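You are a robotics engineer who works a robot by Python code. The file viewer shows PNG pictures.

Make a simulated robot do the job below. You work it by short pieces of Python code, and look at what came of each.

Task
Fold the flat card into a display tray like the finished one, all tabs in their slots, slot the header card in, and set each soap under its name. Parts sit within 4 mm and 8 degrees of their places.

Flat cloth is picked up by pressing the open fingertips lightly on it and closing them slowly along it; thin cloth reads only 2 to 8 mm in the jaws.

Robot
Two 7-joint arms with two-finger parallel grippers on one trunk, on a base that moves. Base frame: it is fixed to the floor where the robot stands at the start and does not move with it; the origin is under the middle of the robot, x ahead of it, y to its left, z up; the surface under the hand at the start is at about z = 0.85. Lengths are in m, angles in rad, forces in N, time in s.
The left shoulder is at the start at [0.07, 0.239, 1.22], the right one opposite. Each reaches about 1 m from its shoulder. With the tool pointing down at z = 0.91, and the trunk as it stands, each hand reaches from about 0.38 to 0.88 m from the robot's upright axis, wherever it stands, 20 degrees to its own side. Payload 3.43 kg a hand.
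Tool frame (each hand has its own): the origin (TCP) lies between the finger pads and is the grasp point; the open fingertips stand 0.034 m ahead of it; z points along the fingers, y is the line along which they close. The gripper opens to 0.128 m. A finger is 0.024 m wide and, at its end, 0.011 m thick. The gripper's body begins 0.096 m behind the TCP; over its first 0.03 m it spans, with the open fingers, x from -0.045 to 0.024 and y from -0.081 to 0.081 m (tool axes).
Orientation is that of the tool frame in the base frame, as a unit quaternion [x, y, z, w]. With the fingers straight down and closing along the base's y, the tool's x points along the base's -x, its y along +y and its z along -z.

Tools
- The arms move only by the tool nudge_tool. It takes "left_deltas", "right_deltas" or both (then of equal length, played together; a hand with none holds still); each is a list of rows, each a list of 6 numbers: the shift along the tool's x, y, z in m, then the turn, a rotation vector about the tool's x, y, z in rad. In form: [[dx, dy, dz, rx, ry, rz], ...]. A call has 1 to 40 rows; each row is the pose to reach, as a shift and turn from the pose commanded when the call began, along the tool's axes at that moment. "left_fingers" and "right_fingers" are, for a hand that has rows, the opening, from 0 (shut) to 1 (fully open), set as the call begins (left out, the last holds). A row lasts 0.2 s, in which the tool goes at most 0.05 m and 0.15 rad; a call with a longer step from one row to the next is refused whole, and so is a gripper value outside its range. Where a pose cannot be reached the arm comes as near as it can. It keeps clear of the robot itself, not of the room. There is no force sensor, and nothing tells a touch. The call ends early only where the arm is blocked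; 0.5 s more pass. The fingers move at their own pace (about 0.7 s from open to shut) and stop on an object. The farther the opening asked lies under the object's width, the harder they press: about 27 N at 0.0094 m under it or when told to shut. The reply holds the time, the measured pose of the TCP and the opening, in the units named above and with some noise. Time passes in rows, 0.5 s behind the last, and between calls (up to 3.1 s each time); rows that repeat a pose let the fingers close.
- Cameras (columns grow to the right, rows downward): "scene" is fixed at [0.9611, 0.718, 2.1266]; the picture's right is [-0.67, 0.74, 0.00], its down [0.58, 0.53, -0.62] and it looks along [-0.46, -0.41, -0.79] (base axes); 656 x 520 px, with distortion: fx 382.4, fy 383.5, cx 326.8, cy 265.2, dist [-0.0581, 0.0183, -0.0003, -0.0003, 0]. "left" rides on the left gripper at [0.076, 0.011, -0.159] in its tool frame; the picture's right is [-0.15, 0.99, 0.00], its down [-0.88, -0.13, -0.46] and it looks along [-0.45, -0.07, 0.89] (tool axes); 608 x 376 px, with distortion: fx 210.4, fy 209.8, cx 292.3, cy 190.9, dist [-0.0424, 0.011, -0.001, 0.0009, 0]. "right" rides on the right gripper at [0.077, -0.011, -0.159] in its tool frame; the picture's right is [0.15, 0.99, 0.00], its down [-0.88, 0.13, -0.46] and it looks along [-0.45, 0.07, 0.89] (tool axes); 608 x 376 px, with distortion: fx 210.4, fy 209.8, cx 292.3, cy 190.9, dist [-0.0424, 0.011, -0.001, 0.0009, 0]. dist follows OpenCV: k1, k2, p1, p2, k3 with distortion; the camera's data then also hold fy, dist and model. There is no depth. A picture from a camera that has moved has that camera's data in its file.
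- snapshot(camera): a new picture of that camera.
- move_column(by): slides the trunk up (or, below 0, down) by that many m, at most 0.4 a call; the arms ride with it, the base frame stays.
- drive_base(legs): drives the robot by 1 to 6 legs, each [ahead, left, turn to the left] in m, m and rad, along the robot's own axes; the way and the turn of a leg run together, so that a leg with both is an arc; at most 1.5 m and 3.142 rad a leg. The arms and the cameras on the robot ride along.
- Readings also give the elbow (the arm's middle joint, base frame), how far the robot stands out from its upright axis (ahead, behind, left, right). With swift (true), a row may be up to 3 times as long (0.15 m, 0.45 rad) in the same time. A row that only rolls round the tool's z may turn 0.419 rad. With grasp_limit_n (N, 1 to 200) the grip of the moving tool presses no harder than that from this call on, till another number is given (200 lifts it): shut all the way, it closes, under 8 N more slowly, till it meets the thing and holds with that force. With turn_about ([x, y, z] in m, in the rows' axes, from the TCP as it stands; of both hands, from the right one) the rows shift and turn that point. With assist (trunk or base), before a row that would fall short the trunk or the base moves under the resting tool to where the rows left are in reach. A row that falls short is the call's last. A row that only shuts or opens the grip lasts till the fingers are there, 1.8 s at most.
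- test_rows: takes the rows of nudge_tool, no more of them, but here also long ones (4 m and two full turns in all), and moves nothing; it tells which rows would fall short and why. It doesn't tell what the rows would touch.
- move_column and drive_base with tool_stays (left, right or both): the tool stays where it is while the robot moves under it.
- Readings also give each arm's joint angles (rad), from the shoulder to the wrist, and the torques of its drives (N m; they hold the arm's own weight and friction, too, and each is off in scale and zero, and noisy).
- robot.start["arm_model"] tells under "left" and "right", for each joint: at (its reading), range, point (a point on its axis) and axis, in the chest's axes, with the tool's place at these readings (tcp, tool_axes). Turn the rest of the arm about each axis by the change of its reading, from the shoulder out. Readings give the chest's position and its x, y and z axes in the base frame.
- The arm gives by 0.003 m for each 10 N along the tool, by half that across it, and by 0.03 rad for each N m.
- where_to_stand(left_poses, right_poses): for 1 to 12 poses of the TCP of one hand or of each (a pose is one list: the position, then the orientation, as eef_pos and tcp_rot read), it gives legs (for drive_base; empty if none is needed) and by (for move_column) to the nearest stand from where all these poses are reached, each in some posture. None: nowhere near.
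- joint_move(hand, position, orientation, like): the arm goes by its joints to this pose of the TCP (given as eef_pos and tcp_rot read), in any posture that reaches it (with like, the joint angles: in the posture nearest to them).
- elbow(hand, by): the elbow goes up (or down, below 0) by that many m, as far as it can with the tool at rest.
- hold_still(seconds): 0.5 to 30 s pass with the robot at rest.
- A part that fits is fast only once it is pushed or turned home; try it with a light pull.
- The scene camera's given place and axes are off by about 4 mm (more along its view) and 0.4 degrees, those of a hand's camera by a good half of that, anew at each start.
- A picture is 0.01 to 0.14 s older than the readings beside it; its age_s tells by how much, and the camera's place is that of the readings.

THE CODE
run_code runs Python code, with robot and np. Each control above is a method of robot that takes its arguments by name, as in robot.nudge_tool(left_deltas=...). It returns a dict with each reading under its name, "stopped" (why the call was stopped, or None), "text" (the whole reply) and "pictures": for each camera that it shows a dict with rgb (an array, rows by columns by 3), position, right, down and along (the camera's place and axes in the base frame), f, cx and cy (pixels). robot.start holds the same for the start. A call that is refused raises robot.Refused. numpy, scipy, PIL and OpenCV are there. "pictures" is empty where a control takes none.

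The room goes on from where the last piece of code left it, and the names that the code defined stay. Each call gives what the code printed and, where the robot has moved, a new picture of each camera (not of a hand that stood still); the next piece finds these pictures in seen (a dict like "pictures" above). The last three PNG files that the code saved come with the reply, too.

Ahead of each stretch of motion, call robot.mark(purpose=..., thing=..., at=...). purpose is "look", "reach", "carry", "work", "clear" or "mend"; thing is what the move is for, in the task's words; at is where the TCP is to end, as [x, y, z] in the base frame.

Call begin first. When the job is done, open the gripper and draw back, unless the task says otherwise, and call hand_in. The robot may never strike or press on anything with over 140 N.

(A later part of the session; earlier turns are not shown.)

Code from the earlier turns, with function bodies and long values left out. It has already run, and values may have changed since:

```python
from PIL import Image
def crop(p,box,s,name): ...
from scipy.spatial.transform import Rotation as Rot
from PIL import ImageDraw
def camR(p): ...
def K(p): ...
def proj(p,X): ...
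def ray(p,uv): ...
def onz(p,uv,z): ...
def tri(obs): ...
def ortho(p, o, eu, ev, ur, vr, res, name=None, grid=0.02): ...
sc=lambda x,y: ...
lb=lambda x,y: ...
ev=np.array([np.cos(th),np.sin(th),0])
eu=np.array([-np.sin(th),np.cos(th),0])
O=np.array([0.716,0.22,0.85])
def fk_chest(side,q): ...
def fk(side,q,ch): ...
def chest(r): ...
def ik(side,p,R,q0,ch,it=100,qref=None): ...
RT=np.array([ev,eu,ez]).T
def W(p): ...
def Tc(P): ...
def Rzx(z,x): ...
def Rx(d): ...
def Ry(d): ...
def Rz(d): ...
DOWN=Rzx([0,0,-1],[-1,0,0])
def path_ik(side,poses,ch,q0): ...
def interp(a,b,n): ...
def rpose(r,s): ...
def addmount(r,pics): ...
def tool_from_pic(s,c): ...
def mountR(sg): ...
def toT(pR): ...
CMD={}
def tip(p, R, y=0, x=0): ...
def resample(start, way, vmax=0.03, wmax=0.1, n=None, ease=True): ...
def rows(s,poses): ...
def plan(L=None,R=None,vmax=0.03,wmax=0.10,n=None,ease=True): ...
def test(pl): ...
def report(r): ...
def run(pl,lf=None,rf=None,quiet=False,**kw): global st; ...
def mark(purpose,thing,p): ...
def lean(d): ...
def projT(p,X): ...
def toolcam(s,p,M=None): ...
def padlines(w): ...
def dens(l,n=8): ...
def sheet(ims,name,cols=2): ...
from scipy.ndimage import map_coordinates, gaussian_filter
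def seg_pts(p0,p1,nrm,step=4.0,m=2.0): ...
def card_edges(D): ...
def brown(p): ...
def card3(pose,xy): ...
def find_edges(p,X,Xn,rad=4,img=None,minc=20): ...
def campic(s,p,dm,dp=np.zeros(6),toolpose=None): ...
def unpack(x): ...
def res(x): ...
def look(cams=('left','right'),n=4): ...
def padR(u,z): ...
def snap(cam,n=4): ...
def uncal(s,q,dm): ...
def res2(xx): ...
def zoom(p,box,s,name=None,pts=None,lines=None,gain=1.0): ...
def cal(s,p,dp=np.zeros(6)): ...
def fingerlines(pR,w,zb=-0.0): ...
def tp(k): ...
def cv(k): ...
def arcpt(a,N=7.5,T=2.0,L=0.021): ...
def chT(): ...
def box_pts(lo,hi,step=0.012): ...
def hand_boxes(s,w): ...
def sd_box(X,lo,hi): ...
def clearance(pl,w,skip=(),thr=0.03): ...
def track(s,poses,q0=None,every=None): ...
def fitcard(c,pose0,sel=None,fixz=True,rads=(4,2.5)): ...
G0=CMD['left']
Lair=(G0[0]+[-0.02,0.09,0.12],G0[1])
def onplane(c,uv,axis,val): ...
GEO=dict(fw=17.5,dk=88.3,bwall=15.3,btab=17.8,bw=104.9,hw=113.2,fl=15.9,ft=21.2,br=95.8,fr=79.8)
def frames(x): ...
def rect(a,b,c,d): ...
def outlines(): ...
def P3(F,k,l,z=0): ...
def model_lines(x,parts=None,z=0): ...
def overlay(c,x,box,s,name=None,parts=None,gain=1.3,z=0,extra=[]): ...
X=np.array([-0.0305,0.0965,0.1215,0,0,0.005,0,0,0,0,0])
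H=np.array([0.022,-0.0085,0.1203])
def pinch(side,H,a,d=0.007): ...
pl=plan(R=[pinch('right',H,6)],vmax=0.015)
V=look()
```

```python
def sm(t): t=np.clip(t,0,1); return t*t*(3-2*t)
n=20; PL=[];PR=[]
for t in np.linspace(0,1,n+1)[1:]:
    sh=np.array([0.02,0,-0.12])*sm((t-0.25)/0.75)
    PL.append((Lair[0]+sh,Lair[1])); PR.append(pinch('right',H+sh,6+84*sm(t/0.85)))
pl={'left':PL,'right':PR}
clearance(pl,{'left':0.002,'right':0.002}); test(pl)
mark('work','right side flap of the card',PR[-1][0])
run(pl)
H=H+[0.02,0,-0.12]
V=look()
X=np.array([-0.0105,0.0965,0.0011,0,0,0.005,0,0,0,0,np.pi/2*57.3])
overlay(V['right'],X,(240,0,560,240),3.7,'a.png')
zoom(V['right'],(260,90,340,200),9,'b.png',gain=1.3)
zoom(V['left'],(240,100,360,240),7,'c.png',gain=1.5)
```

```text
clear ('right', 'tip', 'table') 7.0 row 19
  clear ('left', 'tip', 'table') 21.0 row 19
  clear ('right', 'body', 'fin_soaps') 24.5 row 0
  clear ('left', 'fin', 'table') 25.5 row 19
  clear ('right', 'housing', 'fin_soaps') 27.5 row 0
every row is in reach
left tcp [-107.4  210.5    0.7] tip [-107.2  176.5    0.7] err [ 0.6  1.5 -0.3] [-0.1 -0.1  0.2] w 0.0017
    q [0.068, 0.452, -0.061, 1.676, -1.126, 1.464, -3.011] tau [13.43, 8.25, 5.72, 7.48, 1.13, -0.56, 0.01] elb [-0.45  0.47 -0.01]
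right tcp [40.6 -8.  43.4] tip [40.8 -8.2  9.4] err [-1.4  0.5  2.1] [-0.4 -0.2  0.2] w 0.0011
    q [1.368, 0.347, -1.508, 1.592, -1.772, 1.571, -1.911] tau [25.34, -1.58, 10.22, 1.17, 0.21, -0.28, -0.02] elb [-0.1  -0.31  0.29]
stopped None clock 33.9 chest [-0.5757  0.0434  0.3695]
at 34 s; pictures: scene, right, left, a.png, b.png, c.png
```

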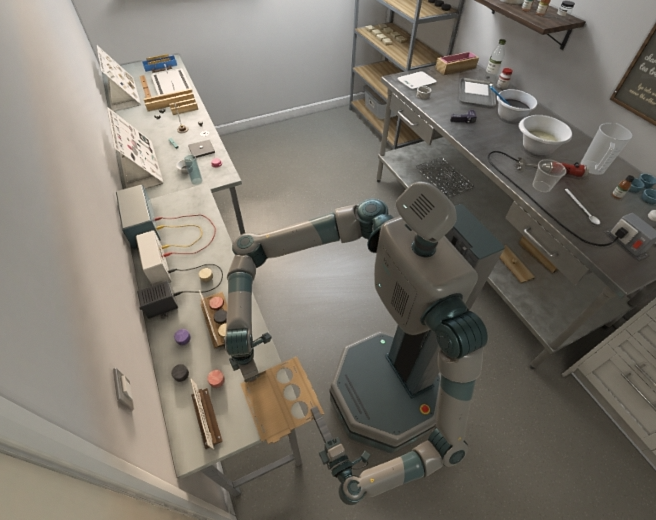

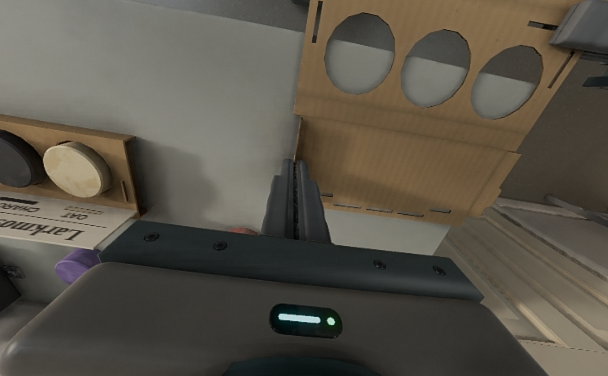

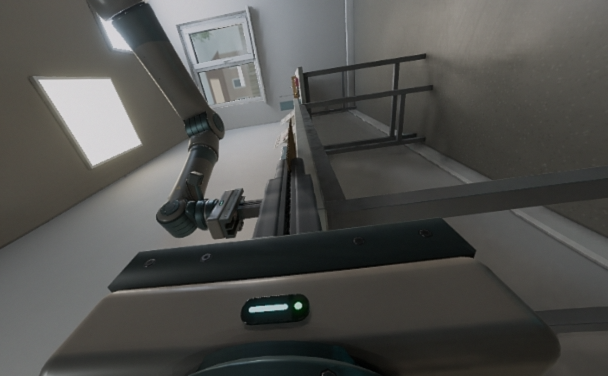

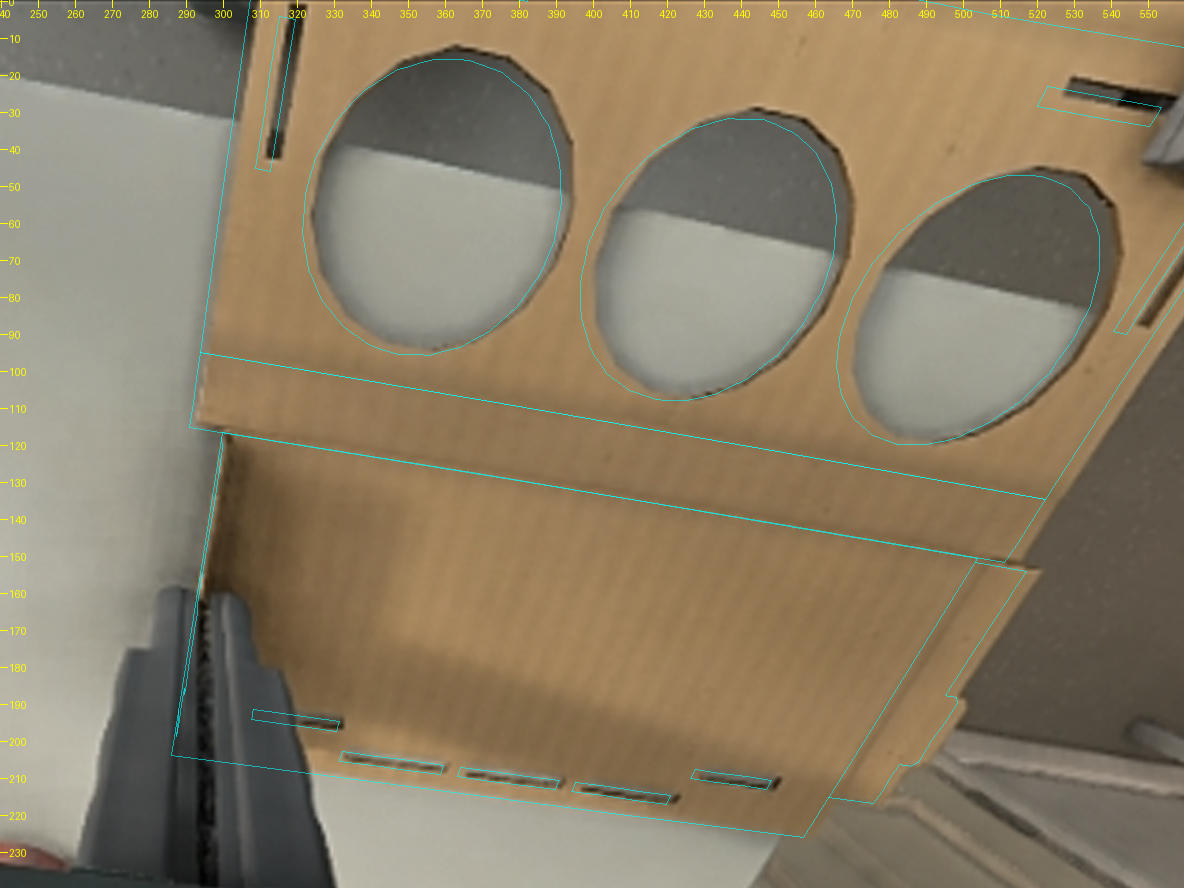

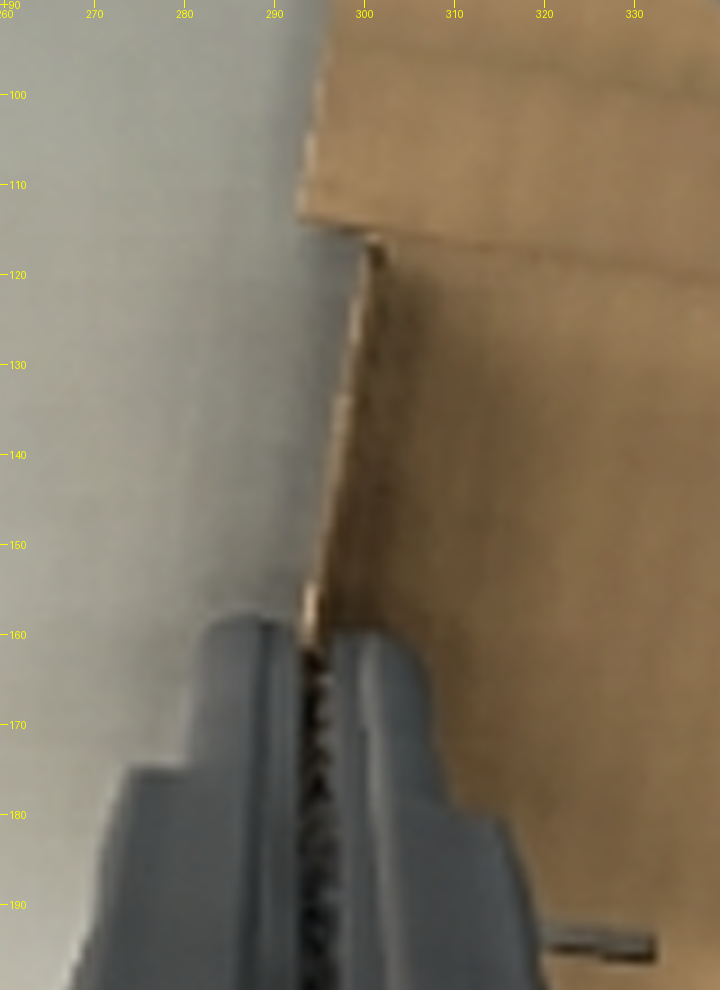

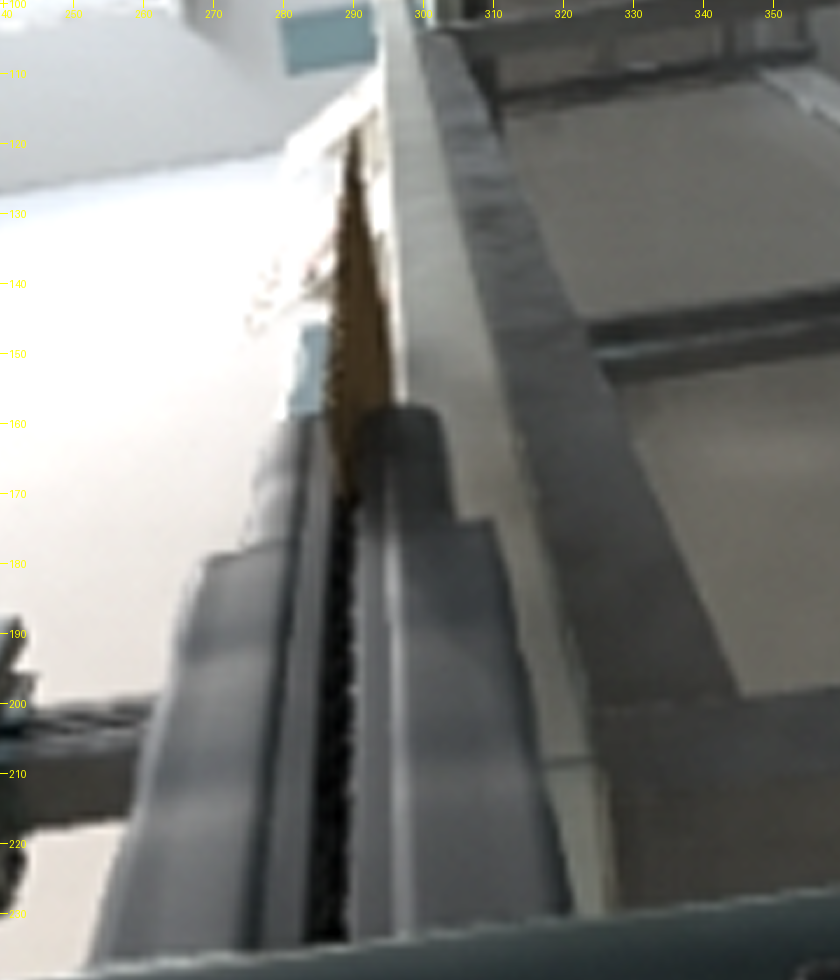

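```python
Vp=V
mark('work','right side flap of the card',CMD['right'][0])
run({'right':[CMD['right']]},rf=0.03)
V=look()
selflat=lambda xy:(xy[:,1]>-0.1135)&~((xy[:,0]>0)&(xy[:,1]<-0.10))
for c in (Vp['right'],V['right']):
    ps=fitcard(c,[-0.0105,0.0995,0.005,0.0019],selflat,fixz=False,rads=(6,3,2.5))
X=np.array([ps[0],ps[1],ps[3]-0.0008,0,0,ps[2],0,0,0,0,90])
sheet([zoom(V['right'],(265,100,325,200),10,gain=1.3),overlay(V['right'],X,(265,100,325,200),10,parts=['R','front'])],'a.png')
```

```text
left tcp [-106.9  210.2    0.4] tip [-106.9  176.2    0.5] err [ 1.1  1.2 -0.6] [-0.1  0.2  0.1] w 0.0017
    q [0.07, 0.452, -0.063, 1.676, -1.126, 1.464, -3.009] tau [13.22, 9.59, 5.96, 7.89, 1.41, -0.34, 0.0] elb [-0.45  0.47 -0.01]
right tcp [40.9 -9.1 42.1] tip [40.8 -9.3  8.1] err [-1.1 -0.6  0.8] [-0.3  0.2  0.2] w 0.0302
    q [1.367, 0.349, -1.506, 1.583, -1.765, 1.569, -1.92] tau [27.96, -0.37, 10.53, 1.37, 0.04, 0.18, 0.05] elb [-0.11 -0.32  0.29]
stopped None clock 35.3 chest [-0.5748  0.0434  0.3691]
fit 226 [-0.0121  0.0982  0.0037  0.0025] 0.17409358119110246
fit 221 [-0.0116  0.0961  0.0011  0.0037] 0.13635684096914966
at 35 s; pictures: scene, right, a.png
```

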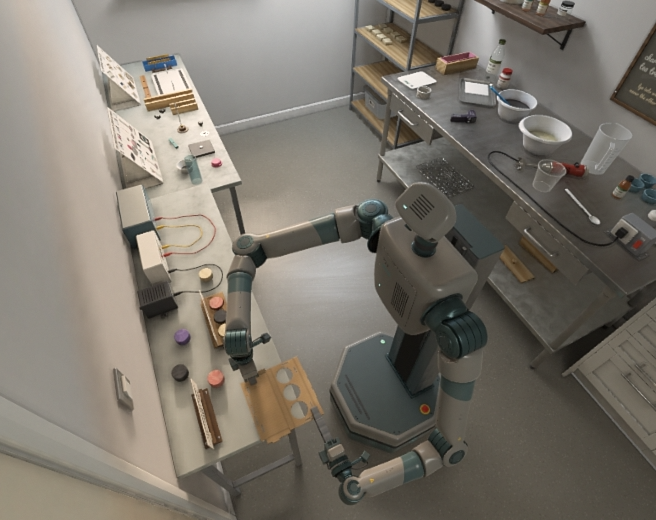

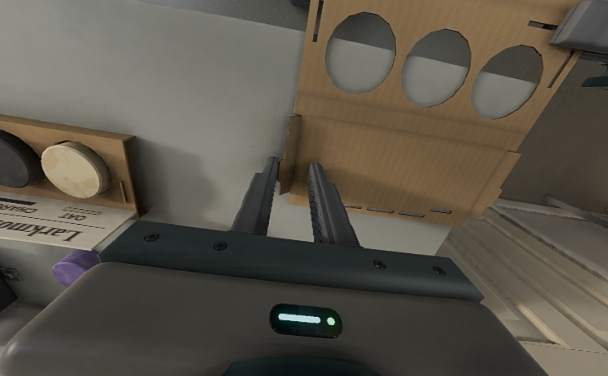

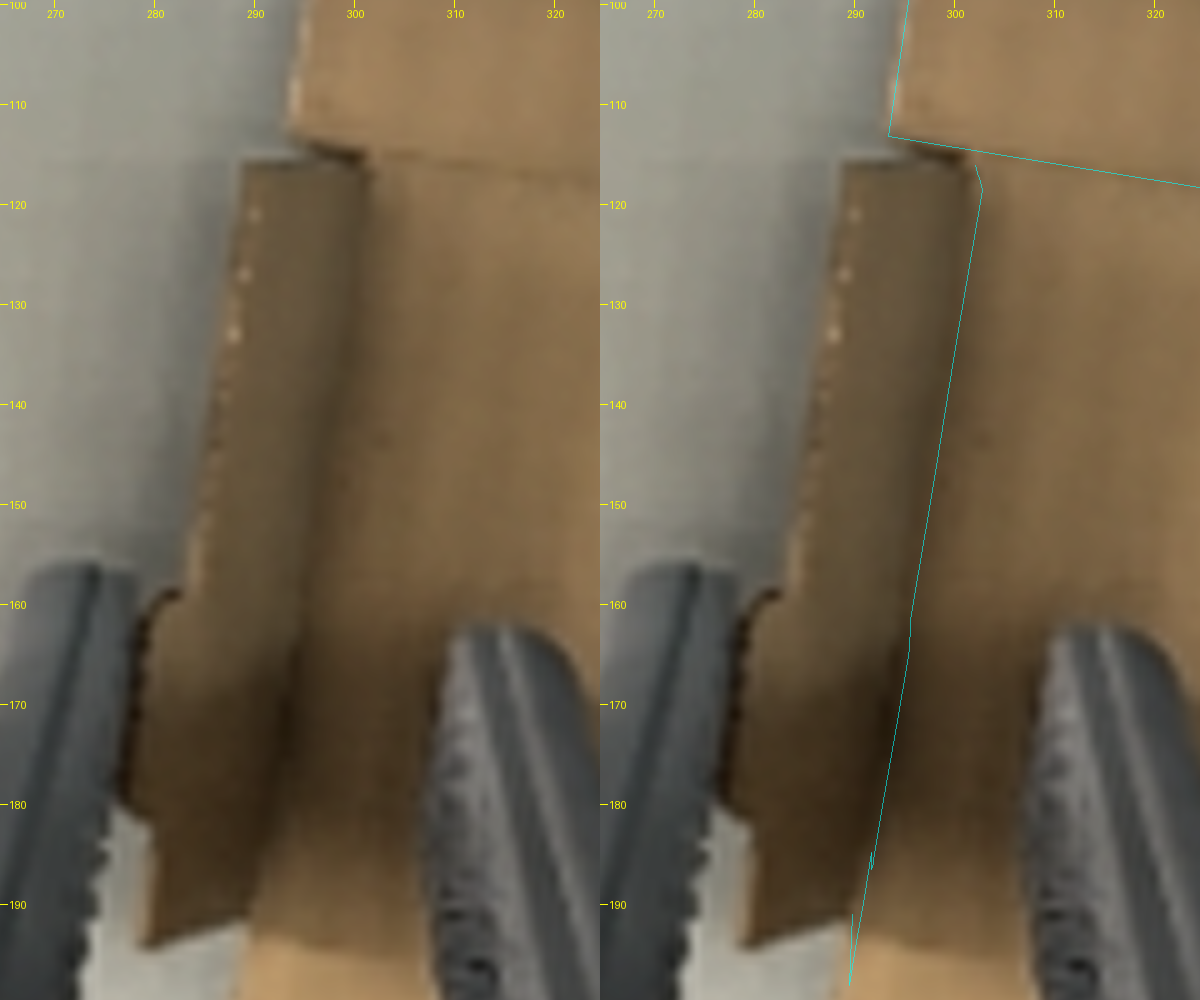

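```python
run({'right':[CMD['right']]},rf=0.05)
V=look()
ps=fitcard(V['right'],[-0.0115,0.097,0.003,0.0025],selflat,fixz=False,rads=(6,3,2.5))
X=np.array([ps[0],ps[1],ps[3]-0.0008,0,0,ps[2],0,0,0,0,40])
sheet([zoom(V['right'],(260,100,320,200),10,gain=1.3),overlay(V['right'],X,(260,100,320,200),10,parts=['R','front'])],'a.png')
zoom(V['left'],(260,140,330,230),10,'b.png',gain=1.5)
```

```text
left tcp [-106.9  210.2    0.4] tip [-106.9  176.2    0.4] err [ 1.1  1.2 -0.6] [-0.   0.2 -0. ] w 0.0017
    q [0.07, 0.452, -0.063, 1.676, -1.126, 1.464, -3.009] tau [12.9, 8.86, 6.31, 8.22, 1.42, -0.45, -0.15] elb [-0.45  0.47 -0.01]
right tcp [40.6 -9.1 42.1] tip [40.4 -9.2  8.1] err [-1.4 -0.6  0.8] [-0.3  0.2  0.2] w 0.0504
    q [1.367, 0.349, -1.506, 1.583, -1.763, 1.571, -1.92] tau [27.51, -1.35, 10.9, 1.63, -0.03, 0.29, -0.01] elb [-0.11 -0.31  0.29]
stopped None clock 35.8 chest [-0.5748  0.0434  0.3691]
fit 221 [-0.0115  0.0961  0.0008  0.0036] 0.1365429623922873
at 36 s; pictures: scene, right, a.png, b.png
```

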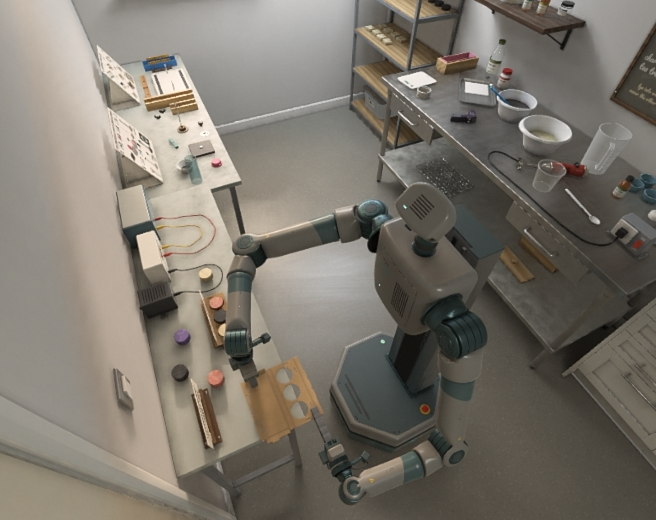

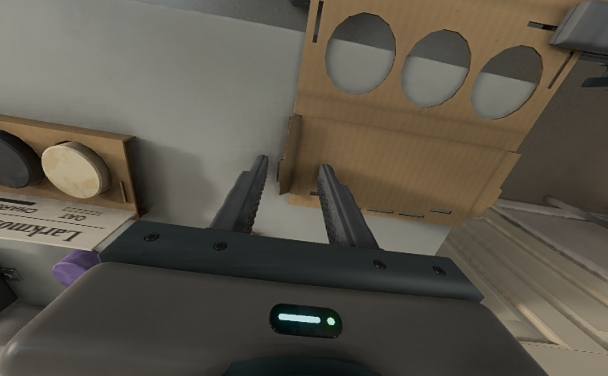

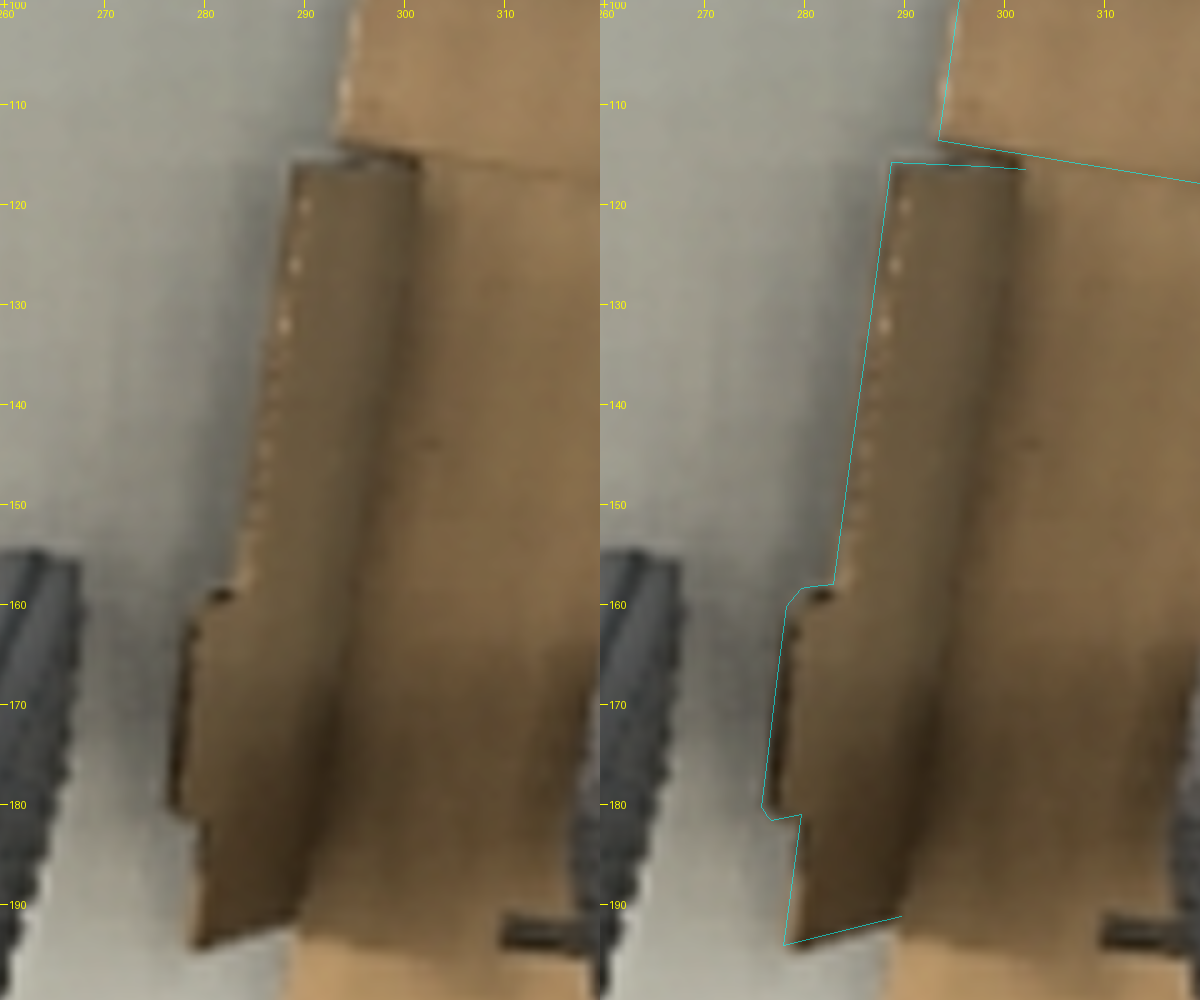

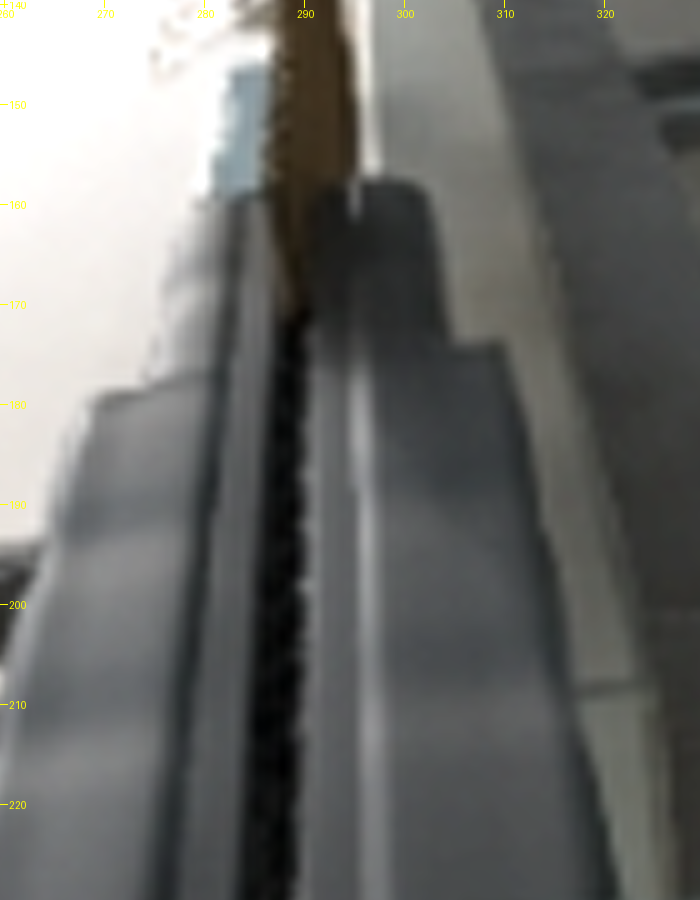

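```python
HR=np.array([0.042,-0.0081,0.0003])
def pushR(x,h,w=0.05): return tip(HR+[0,x/1000,h/1000],DOWN,y=-w/2)
way=[pushR(-15,7.5),pushR(-9,11),pushR(-2,12),pushR(11,11.5)]
pl=plan(R=way,vmax=0.006); print(len(pl['right']))
mark('work','right side flap of the card',way[-1][0])
run(pl)
V=look()
ps=fitcard(V['right'],[-0.0115,0.098,0.003,0.0025],selflat,fixz=False,rads=(6,3,2.5))
X=np.array([ps[0],ps[1],ps[3]-0.0008,0,0,ps[2],0,0,0,0,125])
sheet([zoom(V['right'],(240,100,300,200),10,gain=1.3),overlay(V['right'],X,(240,100,300,200),10,parts=['R','front'])],'a.png')
```

```text
9
left tcp [-107.9  211.3    1.4] tip [-107.6  177.3    1.4] err [0.1 2.3 0.4] [0.1 0.1 0.6] w 0.0017
    q [0.063, 0.452, -0.058, 1.681, -1.127, 1.457, -3.007] tau [12.95, 8.05, 5.03, 8.12, 1.64, -0.05, -0.01] elb [-0.45  0.47 -0.01]
right tcp [42.6 28.9 47.6] tip [42.5 28.7 13.6] err [0.6 1.  1.8] [-0.5  0.1  0.3] w 0.0504
    q [1.377, 0.267, -1.508, 1.529, -1.759, 1.581, -1.894] tau [27.18, -3.29, 10.44, 0.93, 0.08, -0.23, 0.06] elb [-0.1  -0.28  0.29]
stopped None clock 37.9 chest [-0.5749  0.0437  0.3691]
fit 223 [-0.0095  0.0994  0.0097  0.0022] 0.13742059096029902
at 38 s; pictures: scene, right, a.png
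```

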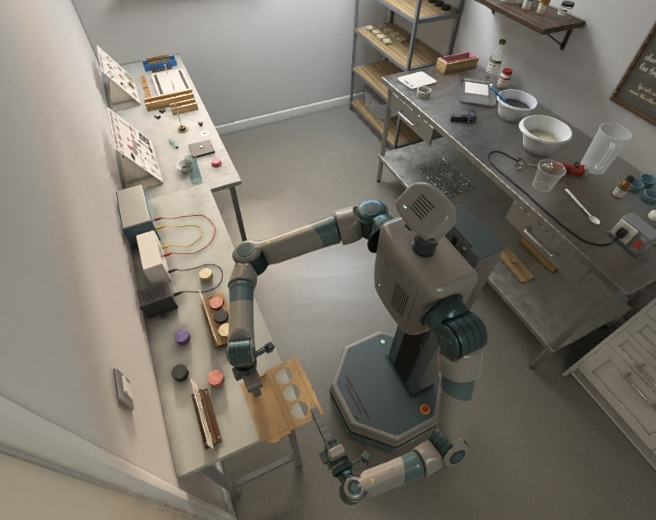

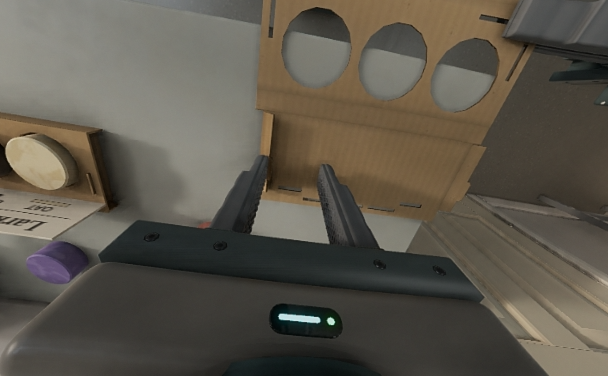

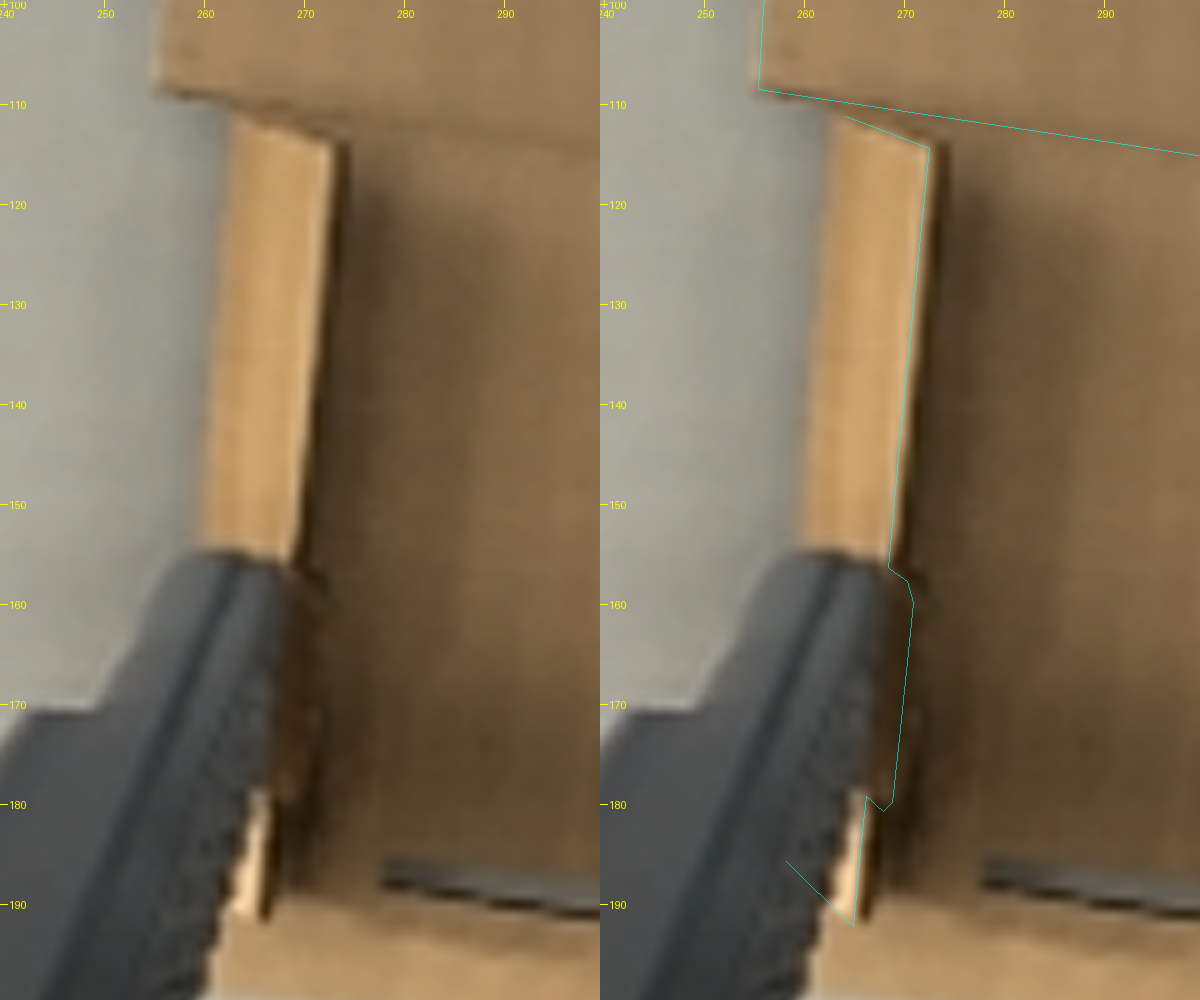

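```python
Vp=V
pl=plan(R=[pushR(-16,11.5)],vmax=0.01)
run(pl)
V=look()
ps=fitcard(V['right'],[-0.0105,0.098,0.003,0.0025],selflat,fixz=False,rads=(6,3,2.5))
X=np.array([ps[0],ps[1],ps[3]-0.0008,0,0,ps[2],0,0,0,0,80])
sheet([zoom(V['right'],(260,100,320,200),10,gain=1.3),overlay(V['right'],X,(260,100,320,200),10,parts=['R','front'])],'a.png')
```

```text
left tcp [-108.5  210.8    1.8] tip [-108.4  176.8    1.9] err [-0.5  1.8  0.8] [-0.1  0.1  0.2] w 0.0017
    q [0.07, 0.452, -0.063, 1.676, -1.126, 1.464, -3.009] tau [12.48, 9.39, 6.41, 8.08, 1.42, -0.48, -0.08] elb [-0.45  0.47 -0.01]
right tcp [42.2  3.  46.8] tip [42.1  3.  12.8] err [0.2 2.1 1. ] [-0.2  0.2  0.2] w 0.0501
    q [1.374, 0.328, -1.506, 1.573, -1.758, 1.574, -1.909] tau [27.86, -0.86, 10.47, 1.01, -0.04, 0.33, 0.14] elb [-0.11 -0.31  0.29]
stopped None clock 39.6 chest [-0.5748  0.0434  0.3691]
fit 219 [-0.0103  0.0967  0.0004  0.0025] 0.10283316471211498
at 40 s; pictures: scene, right, a.png
```

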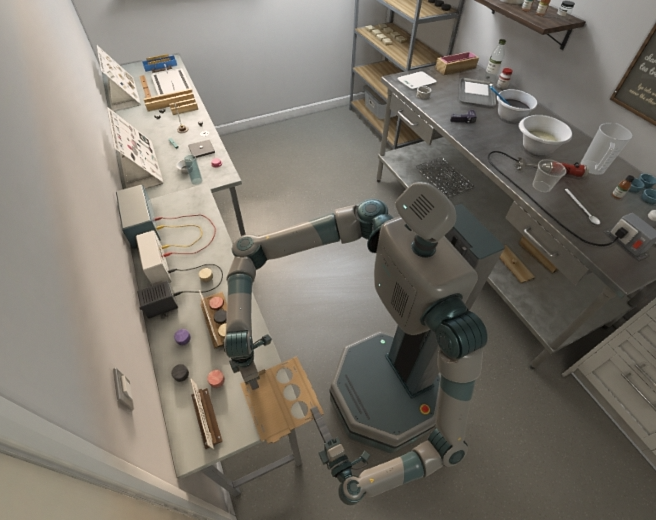

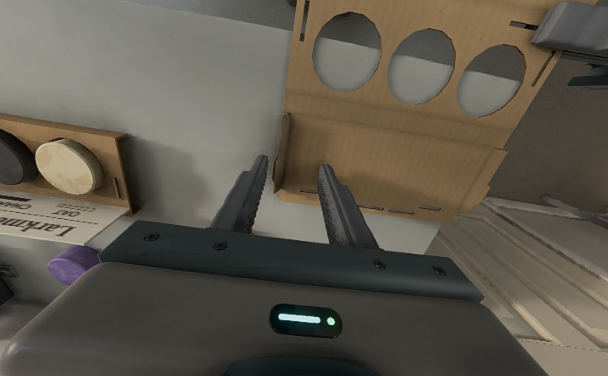

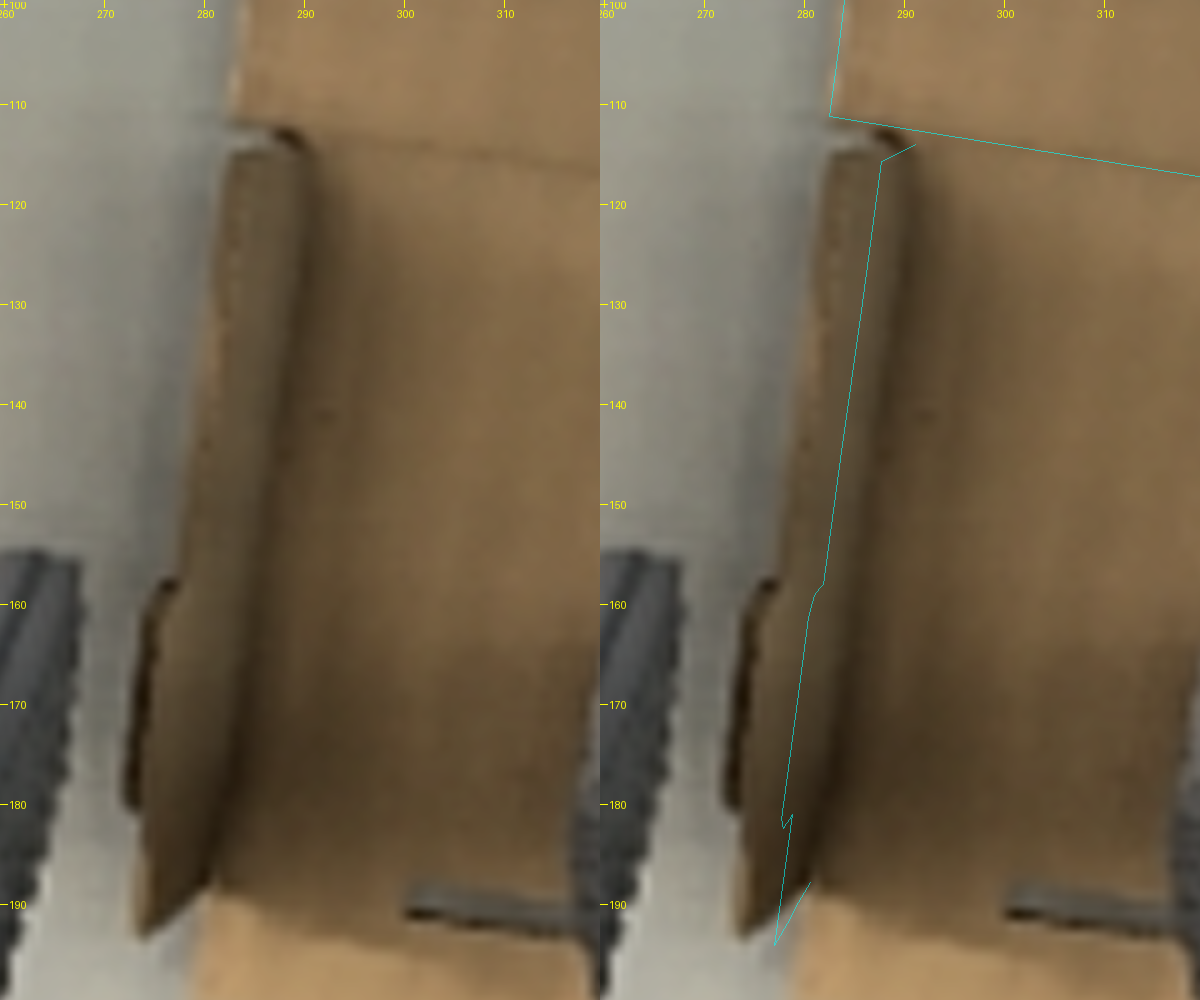

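```python
way=[pushR(-2,12),pushR(11,11),pushR(16,6),pushR(17.5,-0.8)]
pl=plan(R=way,vmax=0.007); print(len(pl['right']))
mark('work','right side flap of the card',way[-1][0])
run(pl)
Vp=look()
way=[pushR(14,8),pushR(6,13),pushR(-12,13)]
pl=plan(R=way,vmax=0.008); run(pl)
V=look()
ims=[]
for c,a,bx in((Vp['right'],178,(235,100,295,200)),(V['right'],90,(255,100,315,200))):
    ps=fitcard(c,[-0.0105,0.098,0.003,0.0025],selflat,fixz=False,rads=(6,3,2.5))
    X=np.array([ps[0],ps[1],ps[3]-0.0008,0,0,ps[2],0,0,0,0,a])
    ims.append([zoom(c,bx,10,gain=1.3),overlay(c,X,bx,10,parts=['R','front'])])
sheet(ims[0],'a.png'); sheet(ims[1],'b.png')
```

```text
9
left tcp [-108.6  210.6    1.4] tip [-108.4  176.6    1.4] err [-0.6  1.6  0.4] [0.1 0.  0.3] w 0.0017
    q [0.066, 0.454, -0.059, 1.679, -1.127, 1.459, -3.007] tau [12.21, 8.61, 5.47, 8.53, 1.54, -0.28, -0.02] elb [-0.45  0.47 -0.01]
right tcp [41.7 33.9 38. ] tip [41.6 33.7  4. ] err [-0.3 -0.5  4.5] [-0.4  0.3  0.1] w 0.0503
    q [1.367, 0.255, -1.517, 1.517, -1.772, 1.567, -1.89] tau [24.78, -2.18, 8.82, 0.89, 0.01, -0.45, 0.02] elb [-0.1  -0.28  0.29]
stopped None clock 41.4 chest [-0.5751  0.0438  0.3691]
left tcp [-109.   210.4    1.4] tip [-108.9  176.4    1.4] err [-1.   1.4  0.4] [-0.   0.2  0.1] w 0.0017
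    q [0.07, 0.454, -0.063, 1.676, -1.126, 1.464, -3.009] tau [12.78, 8.59, 6.29, 8.35, 1.42, -0.39, -0.1] elb [-0.45  0.47 -0.01]
right tcp [41.3  6.1 48.2] tip [41.2  6.  14.2] err [-0.7  1.2  0.9] [-0.2  0.2  0.1] w 0.0502
    q [1.377, 0.319, -1.508, 1.569, -1.756, 1.576, -1.904] tau [28.68, -0.45, 10.51, 1.12, 0.04, 0.43, 0.0] elb [-0.1  -0.3   0.29]
stopped None clock 43.2 chest [-0.5748  0.0434  0.3691]
fit 216 [-0.0096  0.0989  0.0089  0.0021] 0.11294456737527131
fit 224 [-0.0112  0.0967  0.0032  0.0027] 0.11619184369664641
at 43 s; pictures: scene, right, a.png, b.png
```

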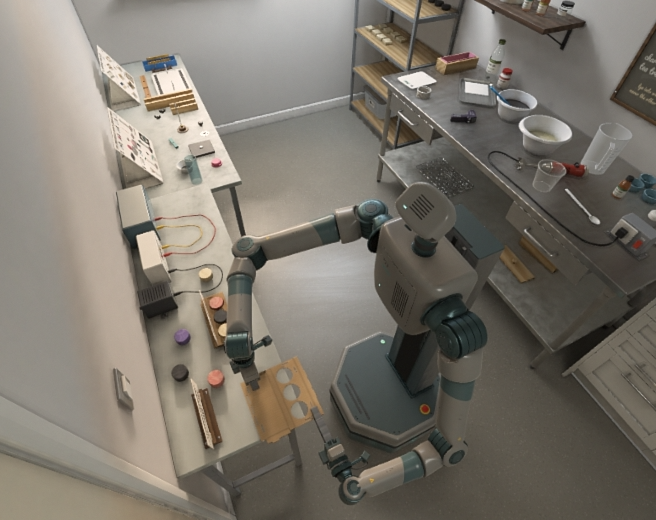

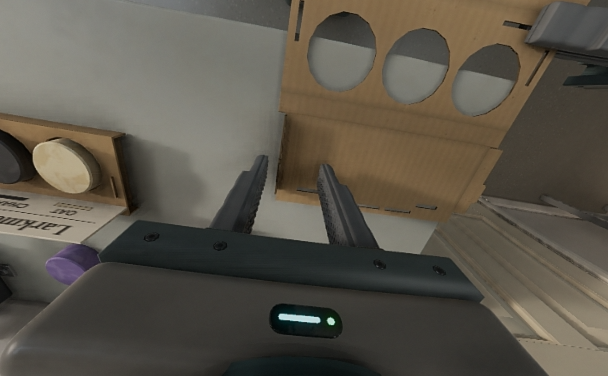

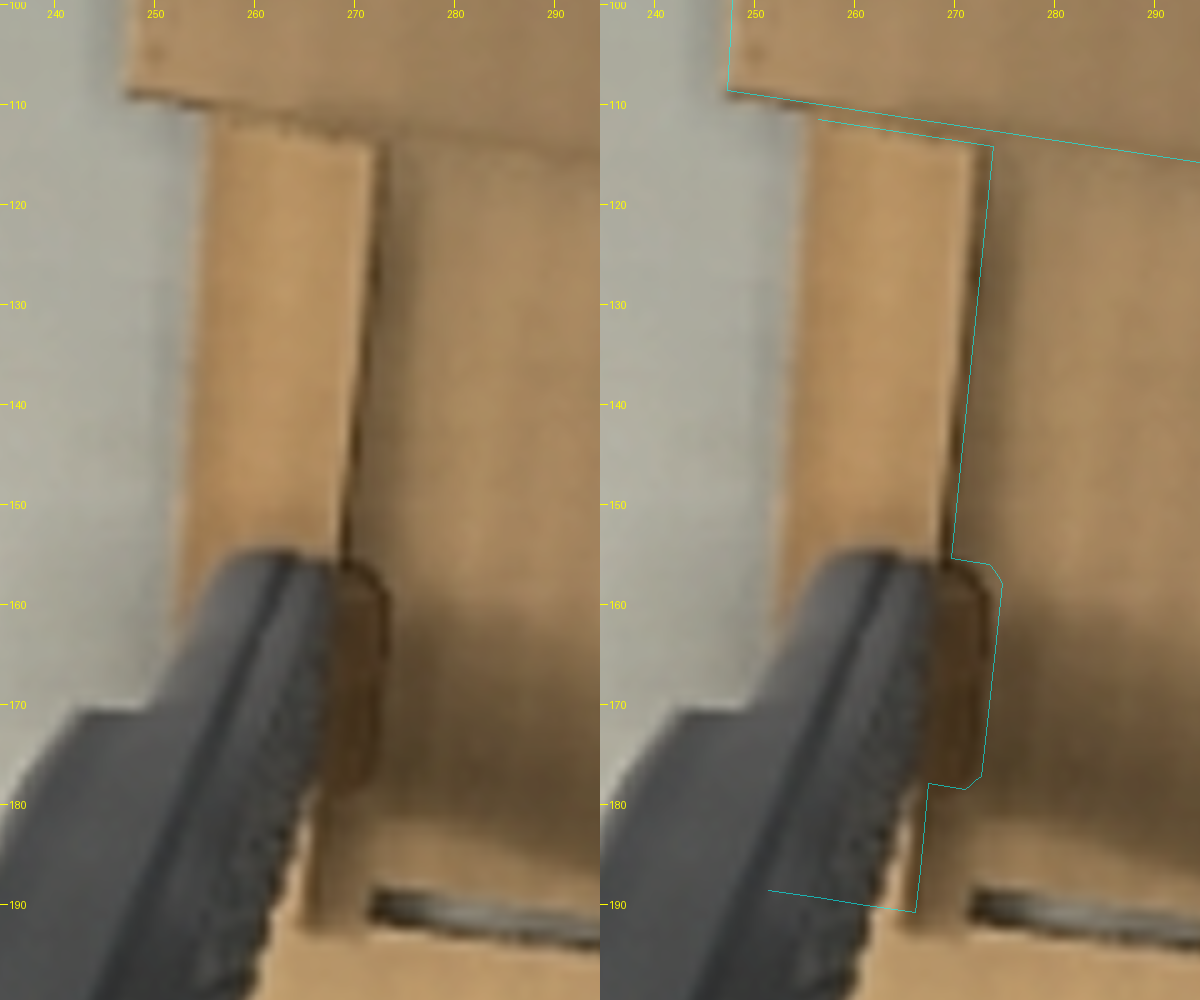

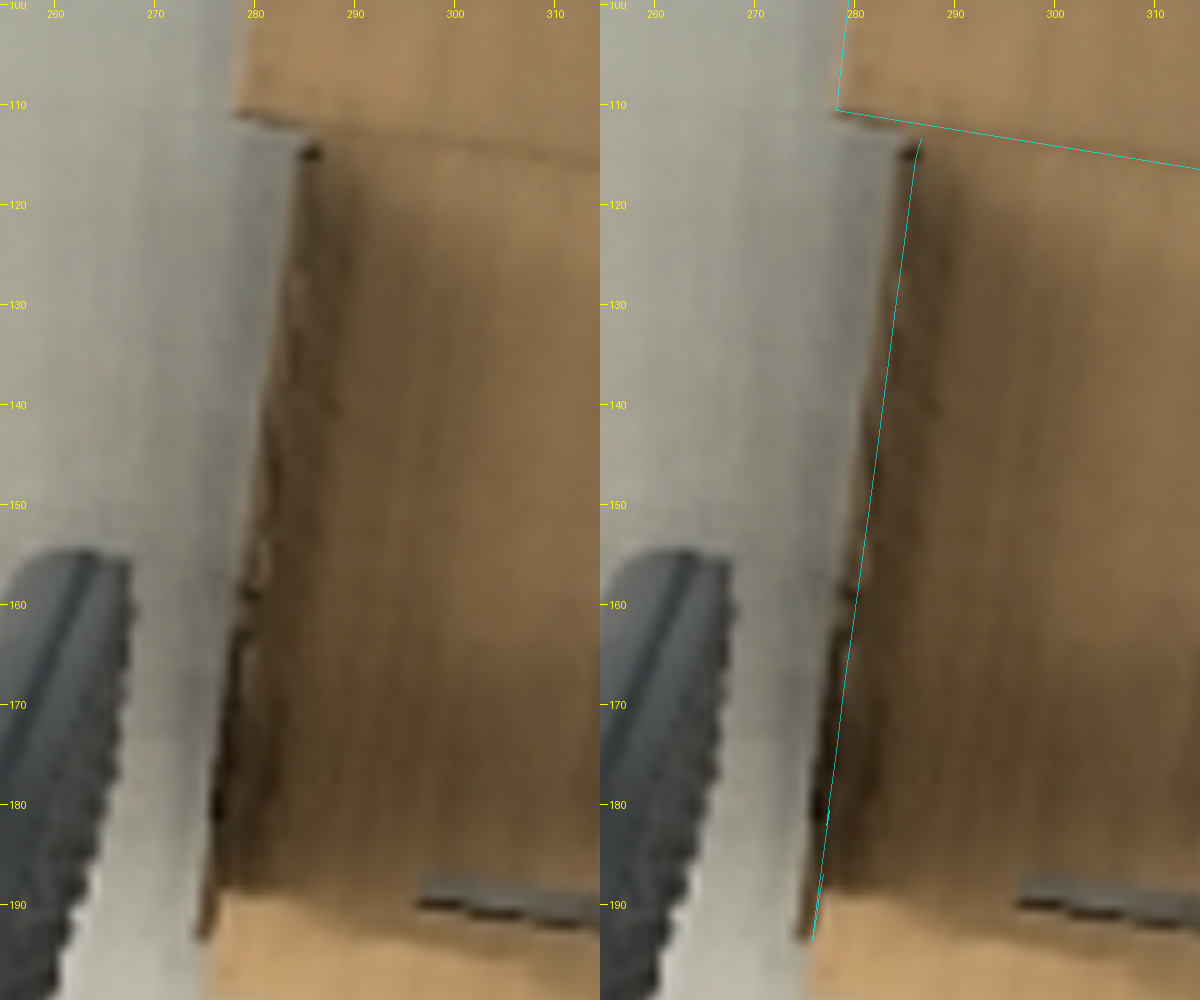

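```python
import matplotlib
matplotlib.use('Agg')
import matplotlib.pyplot as plt
def prof(c,ps,b0,b1,z,a0,a1):
    aa=np.arange(a0,a1,0.1); bb=np.linspace(b0,b1,60); Aa,Bb=np.meshgrid(aa,bb)
    Pp=card3(ps,np.c_[Bb.ravel(),Aa.ravel()]/1000); Pp[:,2]+=z/1000
    uv=projT(c,Pp); f=c['rgb'].astype(float)
    return aa,np.stack([map_coordinates(f[...,k],[uv[:,1],uv[:,0]],order=3).reshape(Aa.shape).mean(0) for k in range(3)],1)
def flapplot(c,ps,g,name):
    fig,ax=plt.subplots(2,1,figsize=(11,9))
    for lab,b0,b1,z in [('slot',-78,-60,0),('deck edge',-50,-3,0),('flap',5,36,15.1),('tab',45,60,20.3),('base rear',84,93,0)]:
        aa,v=prof(c,ps,b0,b1,z,g*105-12,g*105+12)
        ax[0].plot(g*aa,v.mean(1),label=lab); ax[1].plot(g*aa,v[:,0]-v[:,2],label=lab)
    for a in ax: a.legend(); a.grid(); a.set_xticks(np.arange(94,118,1))
    plt.tight_layout(); plt.savefig(name); plt.close()
Vh=look(['right'],12)['right']
flapplot(Vh,ps,-1,'a.png')
```

```text
Traceback (most recent call last):
  File "code34", line 2, in <module>
    import matplotlib
ModuleNotFoundError: No module named 'matplotlib'
at 43 s; pictures: none, as the robot has not moved
```

```python
def prof(c,ps,b0,b1,z,a0,a1):
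    aa=np.arange(a0,a1,0.1); bb=np.linspace(b0,b1,60); Aa,Bb=np.meshgrid(aa,bb)
    Pp=card3(ps,np.c_[Bb.ravel(),Aa.ravel()]/1000); Pp[:,2]+=z/1000
    uv=projT(c,Pp); f=c['rgb'].astype(float)
    return aa,np.stack([map_coordinates(f[...,k],[uv[:,1],uv[:,0]],order=3).reshape(Aa.shape).mean(0) for k in range(3)],1)
COL=[(220,0,0),(0,150,0),(0,0,230),(0,0,0),(220,140,0),(160,0,160),(0,160,160)]
def plot(curves,xr,yr,w=1200,h=450):
    im=Image.new('RGB',(w,h),'white'); d=ImageDraw.Draw(im)
    fx=lambda x:(x-xr[0])/(xr[1]-xr[0])*w; fy=lambda y:h-(y-yr[0])/(yr[1]-yr[0])*h
    for x in np.arange(np.ceil(xr[0]),xr[1]): d.line([(fx(x),0),(fx(x),h)],fill=(215,215,215)); d.text((fx(x)+2,h-12),'%d'%x,fill=(0,0,0))
    for k,(lab,x,y) in enumerate(curves):
        d.line([(fx(a),fy(b)) for a,b in zip(x,y)],fill=COL[k],width=2); d.text((5,5+12*k),lab,fill=COL[k])
    return im
def flapplot(c,ps,g,name,items=None):
    A_=[];B_=[]
    for lab,b0,b1,z in items or [('slot',-70,-60,0),('deck edge',-50,-3,0),('flap',5,36,15.1),('tab',45,60,20.3),('base rear',84,93,0)]:
        aa,v=prof(c,ps,b0,b1,z,g*105-12,g*105+12)
        A_.append((lab,g*aa,v.mean(1))); B_.append((lab,g*aa,v[:,0]-v[:,2]))
    sheet([plot(A_,(93,117),(0,170)),plot(B_,(93,117),(-10,90))],name,1)
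Vh=look(['right'],12)['right']
flapplot(Vh,ps,-1,'a.png')
```

```text
at 43 s; pictures: a.png
```

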